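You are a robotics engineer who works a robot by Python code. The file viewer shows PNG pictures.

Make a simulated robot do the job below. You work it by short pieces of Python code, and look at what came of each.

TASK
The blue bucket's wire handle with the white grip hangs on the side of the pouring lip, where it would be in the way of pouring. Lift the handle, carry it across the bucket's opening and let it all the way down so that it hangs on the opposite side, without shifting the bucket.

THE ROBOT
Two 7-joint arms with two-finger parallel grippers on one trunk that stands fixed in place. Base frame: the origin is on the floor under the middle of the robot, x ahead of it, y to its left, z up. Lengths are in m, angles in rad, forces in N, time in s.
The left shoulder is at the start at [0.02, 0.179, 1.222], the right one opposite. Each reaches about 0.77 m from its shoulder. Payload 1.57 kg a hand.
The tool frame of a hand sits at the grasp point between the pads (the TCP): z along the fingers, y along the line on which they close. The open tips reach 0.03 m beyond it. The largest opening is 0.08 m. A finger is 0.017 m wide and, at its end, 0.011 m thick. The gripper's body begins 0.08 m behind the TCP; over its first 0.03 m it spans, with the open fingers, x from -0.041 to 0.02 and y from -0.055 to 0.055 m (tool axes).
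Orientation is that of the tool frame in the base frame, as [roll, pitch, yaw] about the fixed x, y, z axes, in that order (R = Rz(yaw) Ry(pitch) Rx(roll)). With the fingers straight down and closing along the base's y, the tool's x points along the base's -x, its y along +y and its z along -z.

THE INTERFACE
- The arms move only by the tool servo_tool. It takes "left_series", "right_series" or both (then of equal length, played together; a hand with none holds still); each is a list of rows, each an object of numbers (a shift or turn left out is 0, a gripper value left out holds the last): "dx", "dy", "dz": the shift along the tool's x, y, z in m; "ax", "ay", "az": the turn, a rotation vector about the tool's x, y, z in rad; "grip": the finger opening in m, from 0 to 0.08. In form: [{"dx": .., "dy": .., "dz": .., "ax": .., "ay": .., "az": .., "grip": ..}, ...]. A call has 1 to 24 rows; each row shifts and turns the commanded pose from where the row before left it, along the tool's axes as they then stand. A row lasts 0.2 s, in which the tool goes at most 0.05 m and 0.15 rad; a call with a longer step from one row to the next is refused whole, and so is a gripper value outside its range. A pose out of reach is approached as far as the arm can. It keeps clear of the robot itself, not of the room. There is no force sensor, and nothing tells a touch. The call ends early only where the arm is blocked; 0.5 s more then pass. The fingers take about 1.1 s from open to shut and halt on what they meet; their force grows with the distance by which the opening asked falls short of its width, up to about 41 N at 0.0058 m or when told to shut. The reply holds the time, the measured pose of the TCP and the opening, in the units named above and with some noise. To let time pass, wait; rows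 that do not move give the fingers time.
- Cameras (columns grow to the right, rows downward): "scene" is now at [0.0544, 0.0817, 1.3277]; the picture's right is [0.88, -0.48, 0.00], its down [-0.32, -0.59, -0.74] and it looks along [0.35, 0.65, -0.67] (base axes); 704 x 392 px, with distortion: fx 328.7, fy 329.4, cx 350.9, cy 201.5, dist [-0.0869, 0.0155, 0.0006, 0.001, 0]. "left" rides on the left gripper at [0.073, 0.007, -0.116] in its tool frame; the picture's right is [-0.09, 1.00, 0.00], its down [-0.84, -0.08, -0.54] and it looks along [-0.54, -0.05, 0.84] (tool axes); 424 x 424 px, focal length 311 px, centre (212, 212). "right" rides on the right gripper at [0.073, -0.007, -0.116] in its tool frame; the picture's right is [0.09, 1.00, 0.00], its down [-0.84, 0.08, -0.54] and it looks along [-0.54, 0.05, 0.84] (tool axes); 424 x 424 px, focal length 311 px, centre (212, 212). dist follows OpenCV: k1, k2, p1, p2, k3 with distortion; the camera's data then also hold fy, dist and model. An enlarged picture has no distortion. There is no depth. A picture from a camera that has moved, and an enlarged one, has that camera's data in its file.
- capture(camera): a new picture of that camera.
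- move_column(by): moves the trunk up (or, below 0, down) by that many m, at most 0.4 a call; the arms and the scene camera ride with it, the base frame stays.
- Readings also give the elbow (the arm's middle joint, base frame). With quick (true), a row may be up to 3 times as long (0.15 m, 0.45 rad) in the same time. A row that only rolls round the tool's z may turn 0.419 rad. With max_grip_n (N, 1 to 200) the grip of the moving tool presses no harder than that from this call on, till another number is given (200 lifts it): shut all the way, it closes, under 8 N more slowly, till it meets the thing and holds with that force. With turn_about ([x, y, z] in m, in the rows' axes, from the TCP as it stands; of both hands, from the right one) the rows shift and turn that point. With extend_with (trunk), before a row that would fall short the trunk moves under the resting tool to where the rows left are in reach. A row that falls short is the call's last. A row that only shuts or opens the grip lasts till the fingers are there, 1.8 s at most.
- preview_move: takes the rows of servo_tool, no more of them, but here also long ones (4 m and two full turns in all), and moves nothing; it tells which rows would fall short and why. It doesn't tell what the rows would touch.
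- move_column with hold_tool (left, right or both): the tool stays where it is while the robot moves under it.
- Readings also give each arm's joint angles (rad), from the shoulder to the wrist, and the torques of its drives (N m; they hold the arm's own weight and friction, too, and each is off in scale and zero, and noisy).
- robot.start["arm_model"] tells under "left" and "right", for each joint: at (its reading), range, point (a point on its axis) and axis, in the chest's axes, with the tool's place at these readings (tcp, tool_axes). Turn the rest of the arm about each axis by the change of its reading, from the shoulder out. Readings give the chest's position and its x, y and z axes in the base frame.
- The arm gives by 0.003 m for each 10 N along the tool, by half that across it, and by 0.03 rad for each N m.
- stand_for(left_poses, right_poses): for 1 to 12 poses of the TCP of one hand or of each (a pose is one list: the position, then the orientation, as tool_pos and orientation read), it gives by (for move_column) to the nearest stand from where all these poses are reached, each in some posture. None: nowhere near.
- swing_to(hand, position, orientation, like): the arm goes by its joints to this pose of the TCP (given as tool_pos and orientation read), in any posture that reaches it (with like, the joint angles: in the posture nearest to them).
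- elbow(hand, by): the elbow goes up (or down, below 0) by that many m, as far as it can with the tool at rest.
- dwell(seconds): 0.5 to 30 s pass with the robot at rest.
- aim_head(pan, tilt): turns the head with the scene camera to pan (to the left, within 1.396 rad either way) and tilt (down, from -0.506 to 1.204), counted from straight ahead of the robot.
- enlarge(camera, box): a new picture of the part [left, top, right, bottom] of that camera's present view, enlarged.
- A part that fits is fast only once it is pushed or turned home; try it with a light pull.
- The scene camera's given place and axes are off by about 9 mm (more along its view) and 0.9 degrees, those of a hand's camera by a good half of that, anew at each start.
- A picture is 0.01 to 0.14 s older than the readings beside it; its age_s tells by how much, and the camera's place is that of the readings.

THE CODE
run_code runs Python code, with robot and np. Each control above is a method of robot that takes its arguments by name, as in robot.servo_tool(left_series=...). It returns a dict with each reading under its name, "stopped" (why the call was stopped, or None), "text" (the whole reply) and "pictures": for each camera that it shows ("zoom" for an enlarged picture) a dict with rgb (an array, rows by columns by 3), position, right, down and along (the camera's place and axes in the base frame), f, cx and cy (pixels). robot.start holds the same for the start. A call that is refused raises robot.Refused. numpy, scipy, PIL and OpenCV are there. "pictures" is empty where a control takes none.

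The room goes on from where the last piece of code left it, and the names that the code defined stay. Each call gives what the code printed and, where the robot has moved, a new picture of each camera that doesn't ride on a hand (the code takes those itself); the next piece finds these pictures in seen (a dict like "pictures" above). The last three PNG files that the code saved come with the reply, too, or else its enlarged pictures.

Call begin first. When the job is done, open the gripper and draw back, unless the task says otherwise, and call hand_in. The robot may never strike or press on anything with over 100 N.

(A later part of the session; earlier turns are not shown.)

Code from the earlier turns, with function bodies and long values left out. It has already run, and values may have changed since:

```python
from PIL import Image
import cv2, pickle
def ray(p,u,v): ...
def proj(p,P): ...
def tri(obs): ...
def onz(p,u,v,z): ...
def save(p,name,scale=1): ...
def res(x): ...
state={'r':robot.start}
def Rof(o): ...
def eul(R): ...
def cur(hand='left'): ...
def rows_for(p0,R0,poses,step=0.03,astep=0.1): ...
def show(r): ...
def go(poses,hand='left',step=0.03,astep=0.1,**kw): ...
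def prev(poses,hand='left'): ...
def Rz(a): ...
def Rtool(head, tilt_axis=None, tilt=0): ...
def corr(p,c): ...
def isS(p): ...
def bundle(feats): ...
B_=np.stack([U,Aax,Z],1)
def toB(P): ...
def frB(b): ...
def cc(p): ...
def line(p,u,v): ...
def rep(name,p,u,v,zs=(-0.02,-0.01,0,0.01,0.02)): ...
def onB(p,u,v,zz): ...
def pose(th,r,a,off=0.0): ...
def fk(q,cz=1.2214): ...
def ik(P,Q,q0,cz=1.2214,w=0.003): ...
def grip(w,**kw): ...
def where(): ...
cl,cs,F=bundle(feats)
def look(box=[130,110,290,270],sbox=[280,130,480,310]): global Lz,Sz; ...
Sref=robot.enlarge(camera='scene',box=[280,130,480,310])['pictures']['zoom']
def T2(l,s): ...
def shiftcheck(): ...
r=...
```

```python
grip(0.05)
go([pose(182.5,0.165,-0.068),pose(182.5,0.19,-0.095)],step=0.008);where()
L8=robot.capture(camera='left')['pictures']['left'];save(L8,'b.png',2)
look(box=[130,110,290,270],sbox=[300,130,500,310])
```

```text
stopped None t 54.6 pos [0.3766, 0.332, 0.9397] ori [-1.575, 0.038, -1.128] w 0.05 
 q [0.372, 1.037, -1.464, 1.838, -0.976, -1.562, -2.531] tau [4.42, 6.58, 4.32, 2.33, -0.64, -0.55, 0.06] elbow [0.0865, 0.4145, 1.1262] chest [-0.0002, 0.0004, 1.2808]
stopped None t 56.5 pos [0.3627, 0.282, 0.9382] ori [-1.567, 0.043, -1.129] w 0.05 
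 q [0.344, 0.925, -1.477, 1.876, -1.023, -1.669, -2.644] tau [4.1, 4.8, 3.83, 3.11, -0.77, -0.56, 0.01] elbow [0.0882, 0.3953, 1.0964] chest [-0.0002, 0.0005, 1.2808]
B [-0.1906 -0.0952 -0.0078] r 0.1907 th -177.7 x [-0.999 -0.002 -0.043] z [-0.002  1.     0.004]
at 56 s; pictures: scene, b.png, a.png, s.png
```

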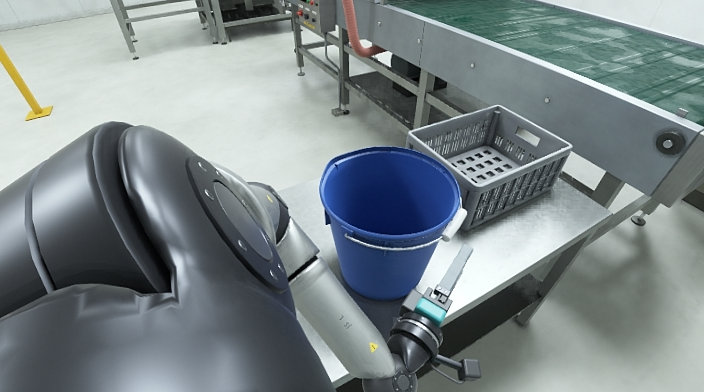

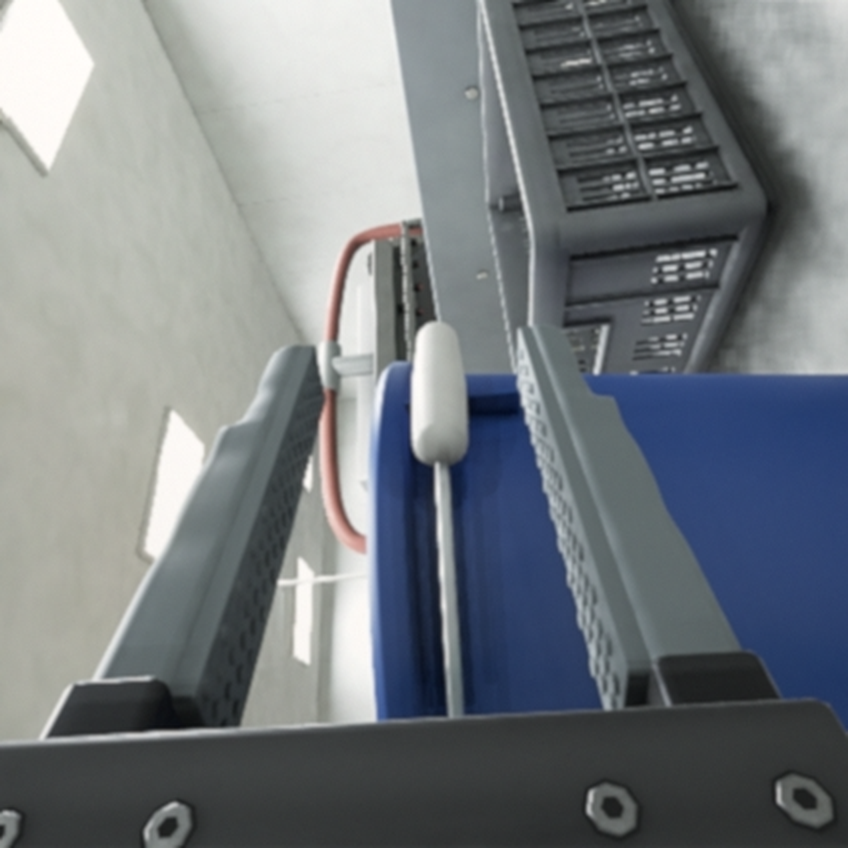

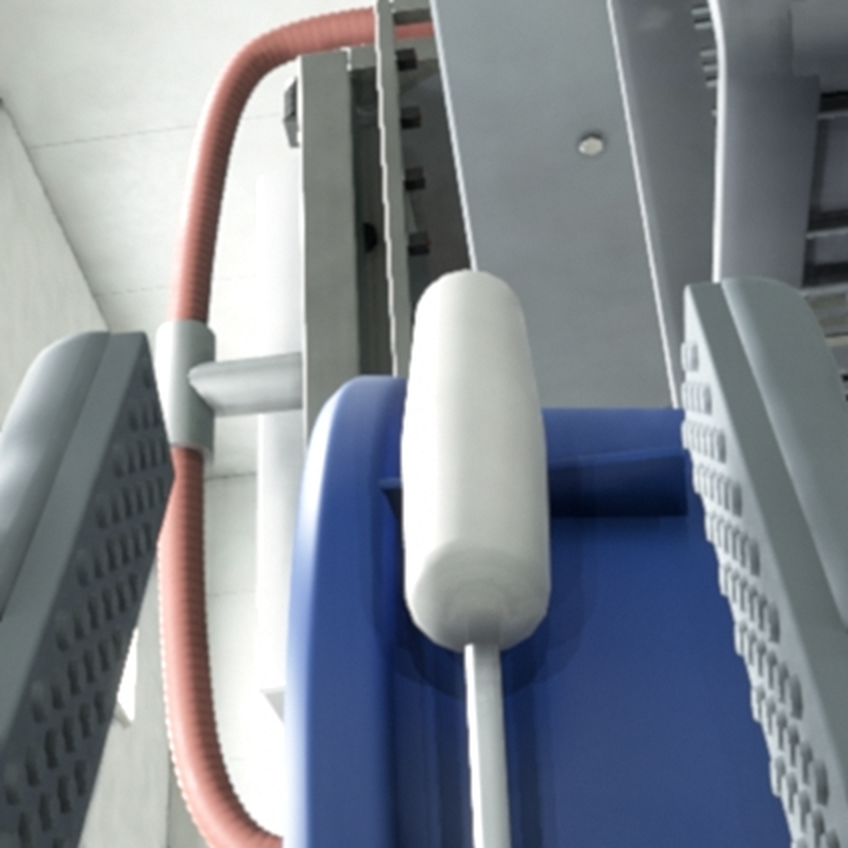

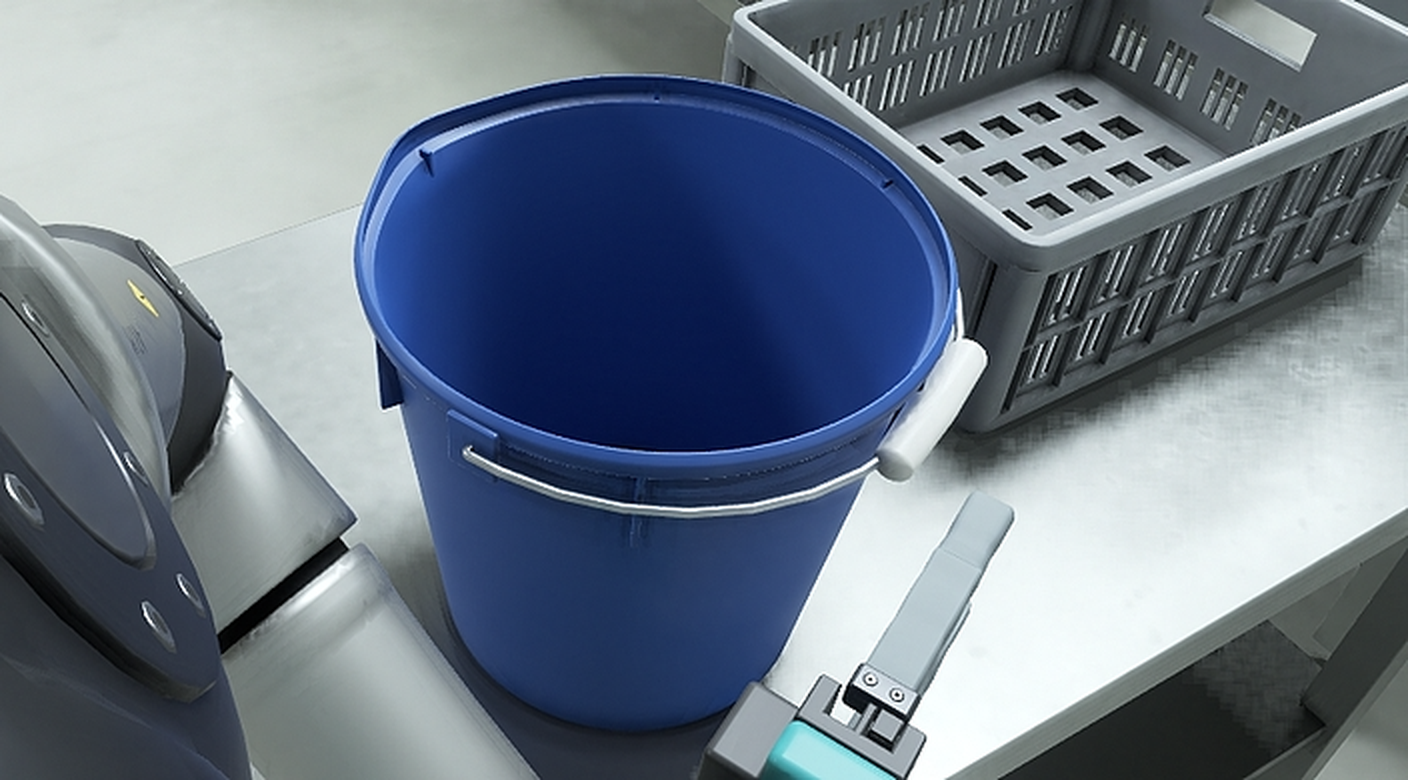

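```python
grip(0.08)
P,Q=pose(165,0.19,-0.095);P=frB([-0.20,-0.10,0.15])
r=prev([(P,Q)])
if 'short' not in r['text']:
    go([(P,Q)],step=0.02);where()
r=robot.dwell(seconds=2);state['r']=r
S=robot.enlarge(camera='scene',box=[280,130,480,310])['pictures']['zoom']
print(S['position'],Sref['position'])
a=Sref['rgb'].astype(int);b=S['rgb'].astype(int)
Image.fromarray(np.vstack([np.hstack([a,b]),np.hstack([(a+b)//2,np.clip(abs(a-b)*3,0,255)])]).astype('uint8')).save('d.png')
```

```text
stopped None t 57.2 pos [0.3626, 0.2819, 0.9382] ori [-1.567, 0.043, -1.129] w 0.0798 
 q [0.344, 0.925, -1.477, 1.876, -1.023, -1.669, -2.644] tau [4.49, 5.38, 4.07, 2.88, -0.71, -0.48, 0.05] elbow [0.0882, 0.3953, 1.0964] chest [-0.0002, 0.0004, 1.2808]
every row is in reach
stopped None t 59.3 pos [0.3638, 0.2736, 1.0974] ori [-1.57, -0.258, -1.124] w 0.0798 
 q [0.473, 1.148, -1.325, 2.463, -0.84, -1.766, -2.74] tau [3.84, 5.58, 4.32, 3.33, -0.88, -0.2, 0.1] elbow [0.0901, 0.4322, 1.156] chest [-0.0002, -0.0002, 1.2814]
B [-0.1986 -0.0979  0.1514] r 0.2497 th 142.7 x [-0.967  0.003  0.255] z [0.004 1.    0.001]
[0.0544 0.0817 1.3873] [0.0545 0.0818 1.3873]
at 61 s; pictures: scene, d.png
```

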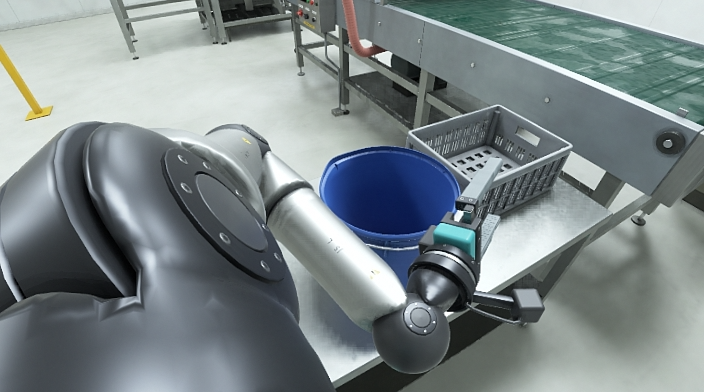

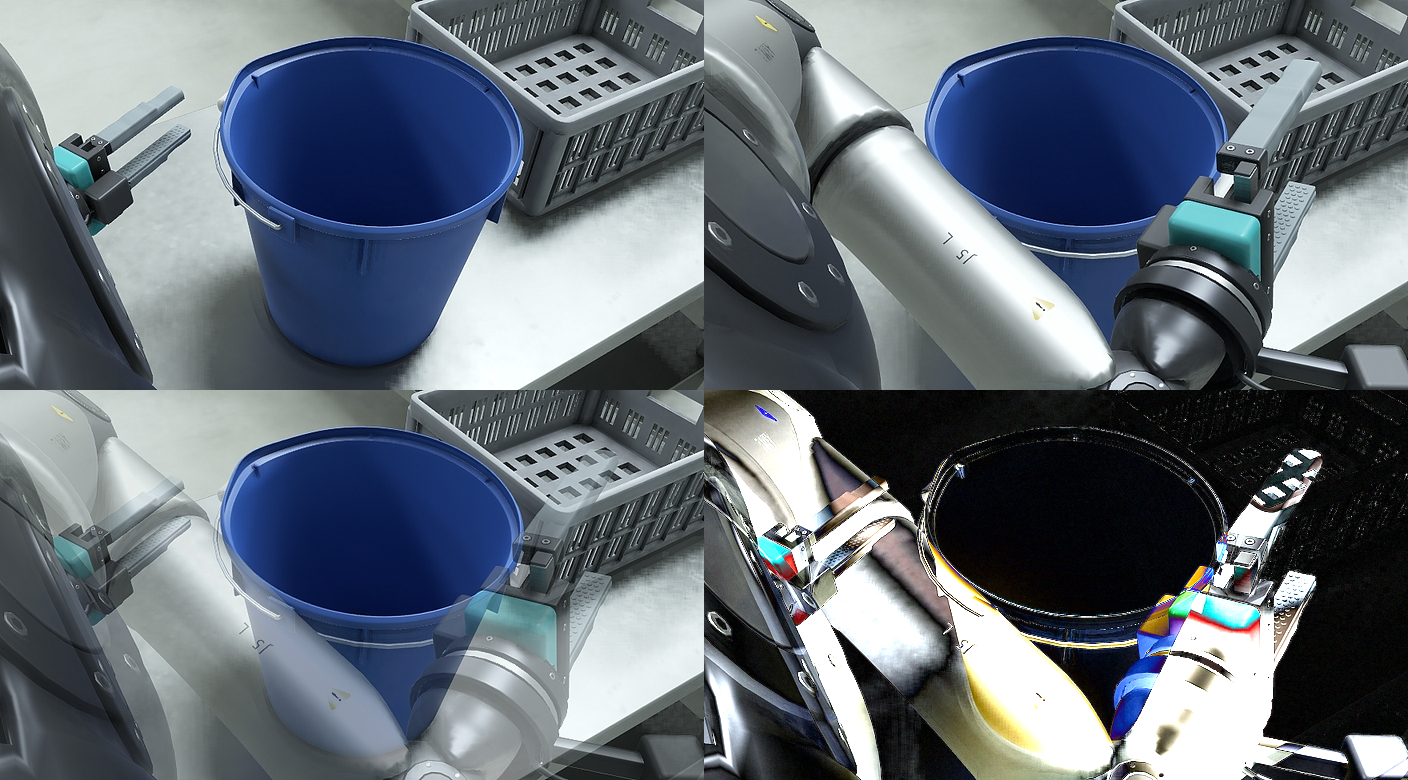

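```python
g0=cv2.cvtColor(Sref['rgb'],cv2.COLOR_RGB2GRAY).astype('f4');g1=cv2.cvtColor(S['rgb'],cv2.COLOR_RGB2GRAY).astype('f4')
for nm,(u,v),h in [('lip',(250,72),22),('R4',(485,92),8),('R5',(372,49),5)]:
    t=cv2.resize(g0[v-h:v+h,u-h:u+h],None,fx=4,fy=4,interpolation=cv2.INTER_CUBIC);s=cv2.resize(g1[v-h-4:v+h+4,u-h-4:u+h+4],None,fx=4,fy=4,interpolation=cv2.INTER_CUBIC)
    _,mx,_,loc=cv2.minMaxLoc(cv2.matchTemplate(s,t,cv2.TM_CCOEFF_NORMED));du,dv=loc[0]/4-4,loc[1]/4-4
    print(nm,du,dv,round(mx,2),((onz(cc(Sref),u+du,v+dv,0.955)-onz(cc(Sref),u,v,0.955))@B_*1000).round(1),'mm')
L9=robot.capture(camera='left')['pictures']['left'];save(L9,'b.png',2)
```

```text
lip 1.5 -1.0 0.99 [-0.2  2.3  0. ] mm
R4 1.75 1.0 0.97 [-2.1 -0.5 -0. ] mm
R5 2.25 0.0 0.98 [-2.   1.4  0. ] mm
at 61 s; pictures: b.png
```

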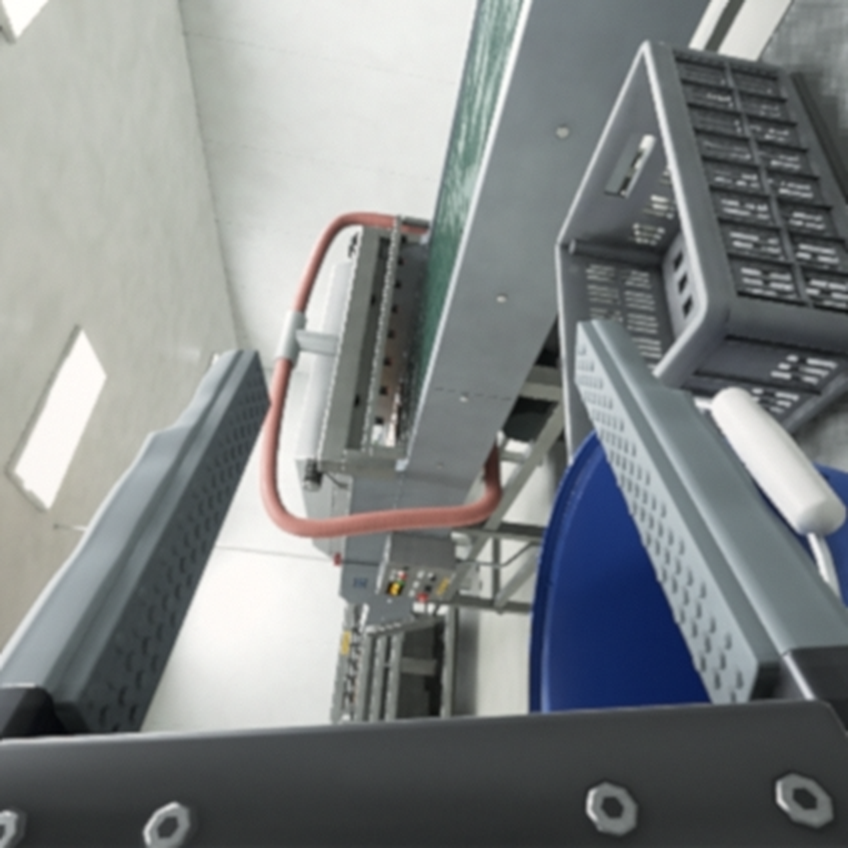

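Request:
hand_in()

```text
Handed in.
```

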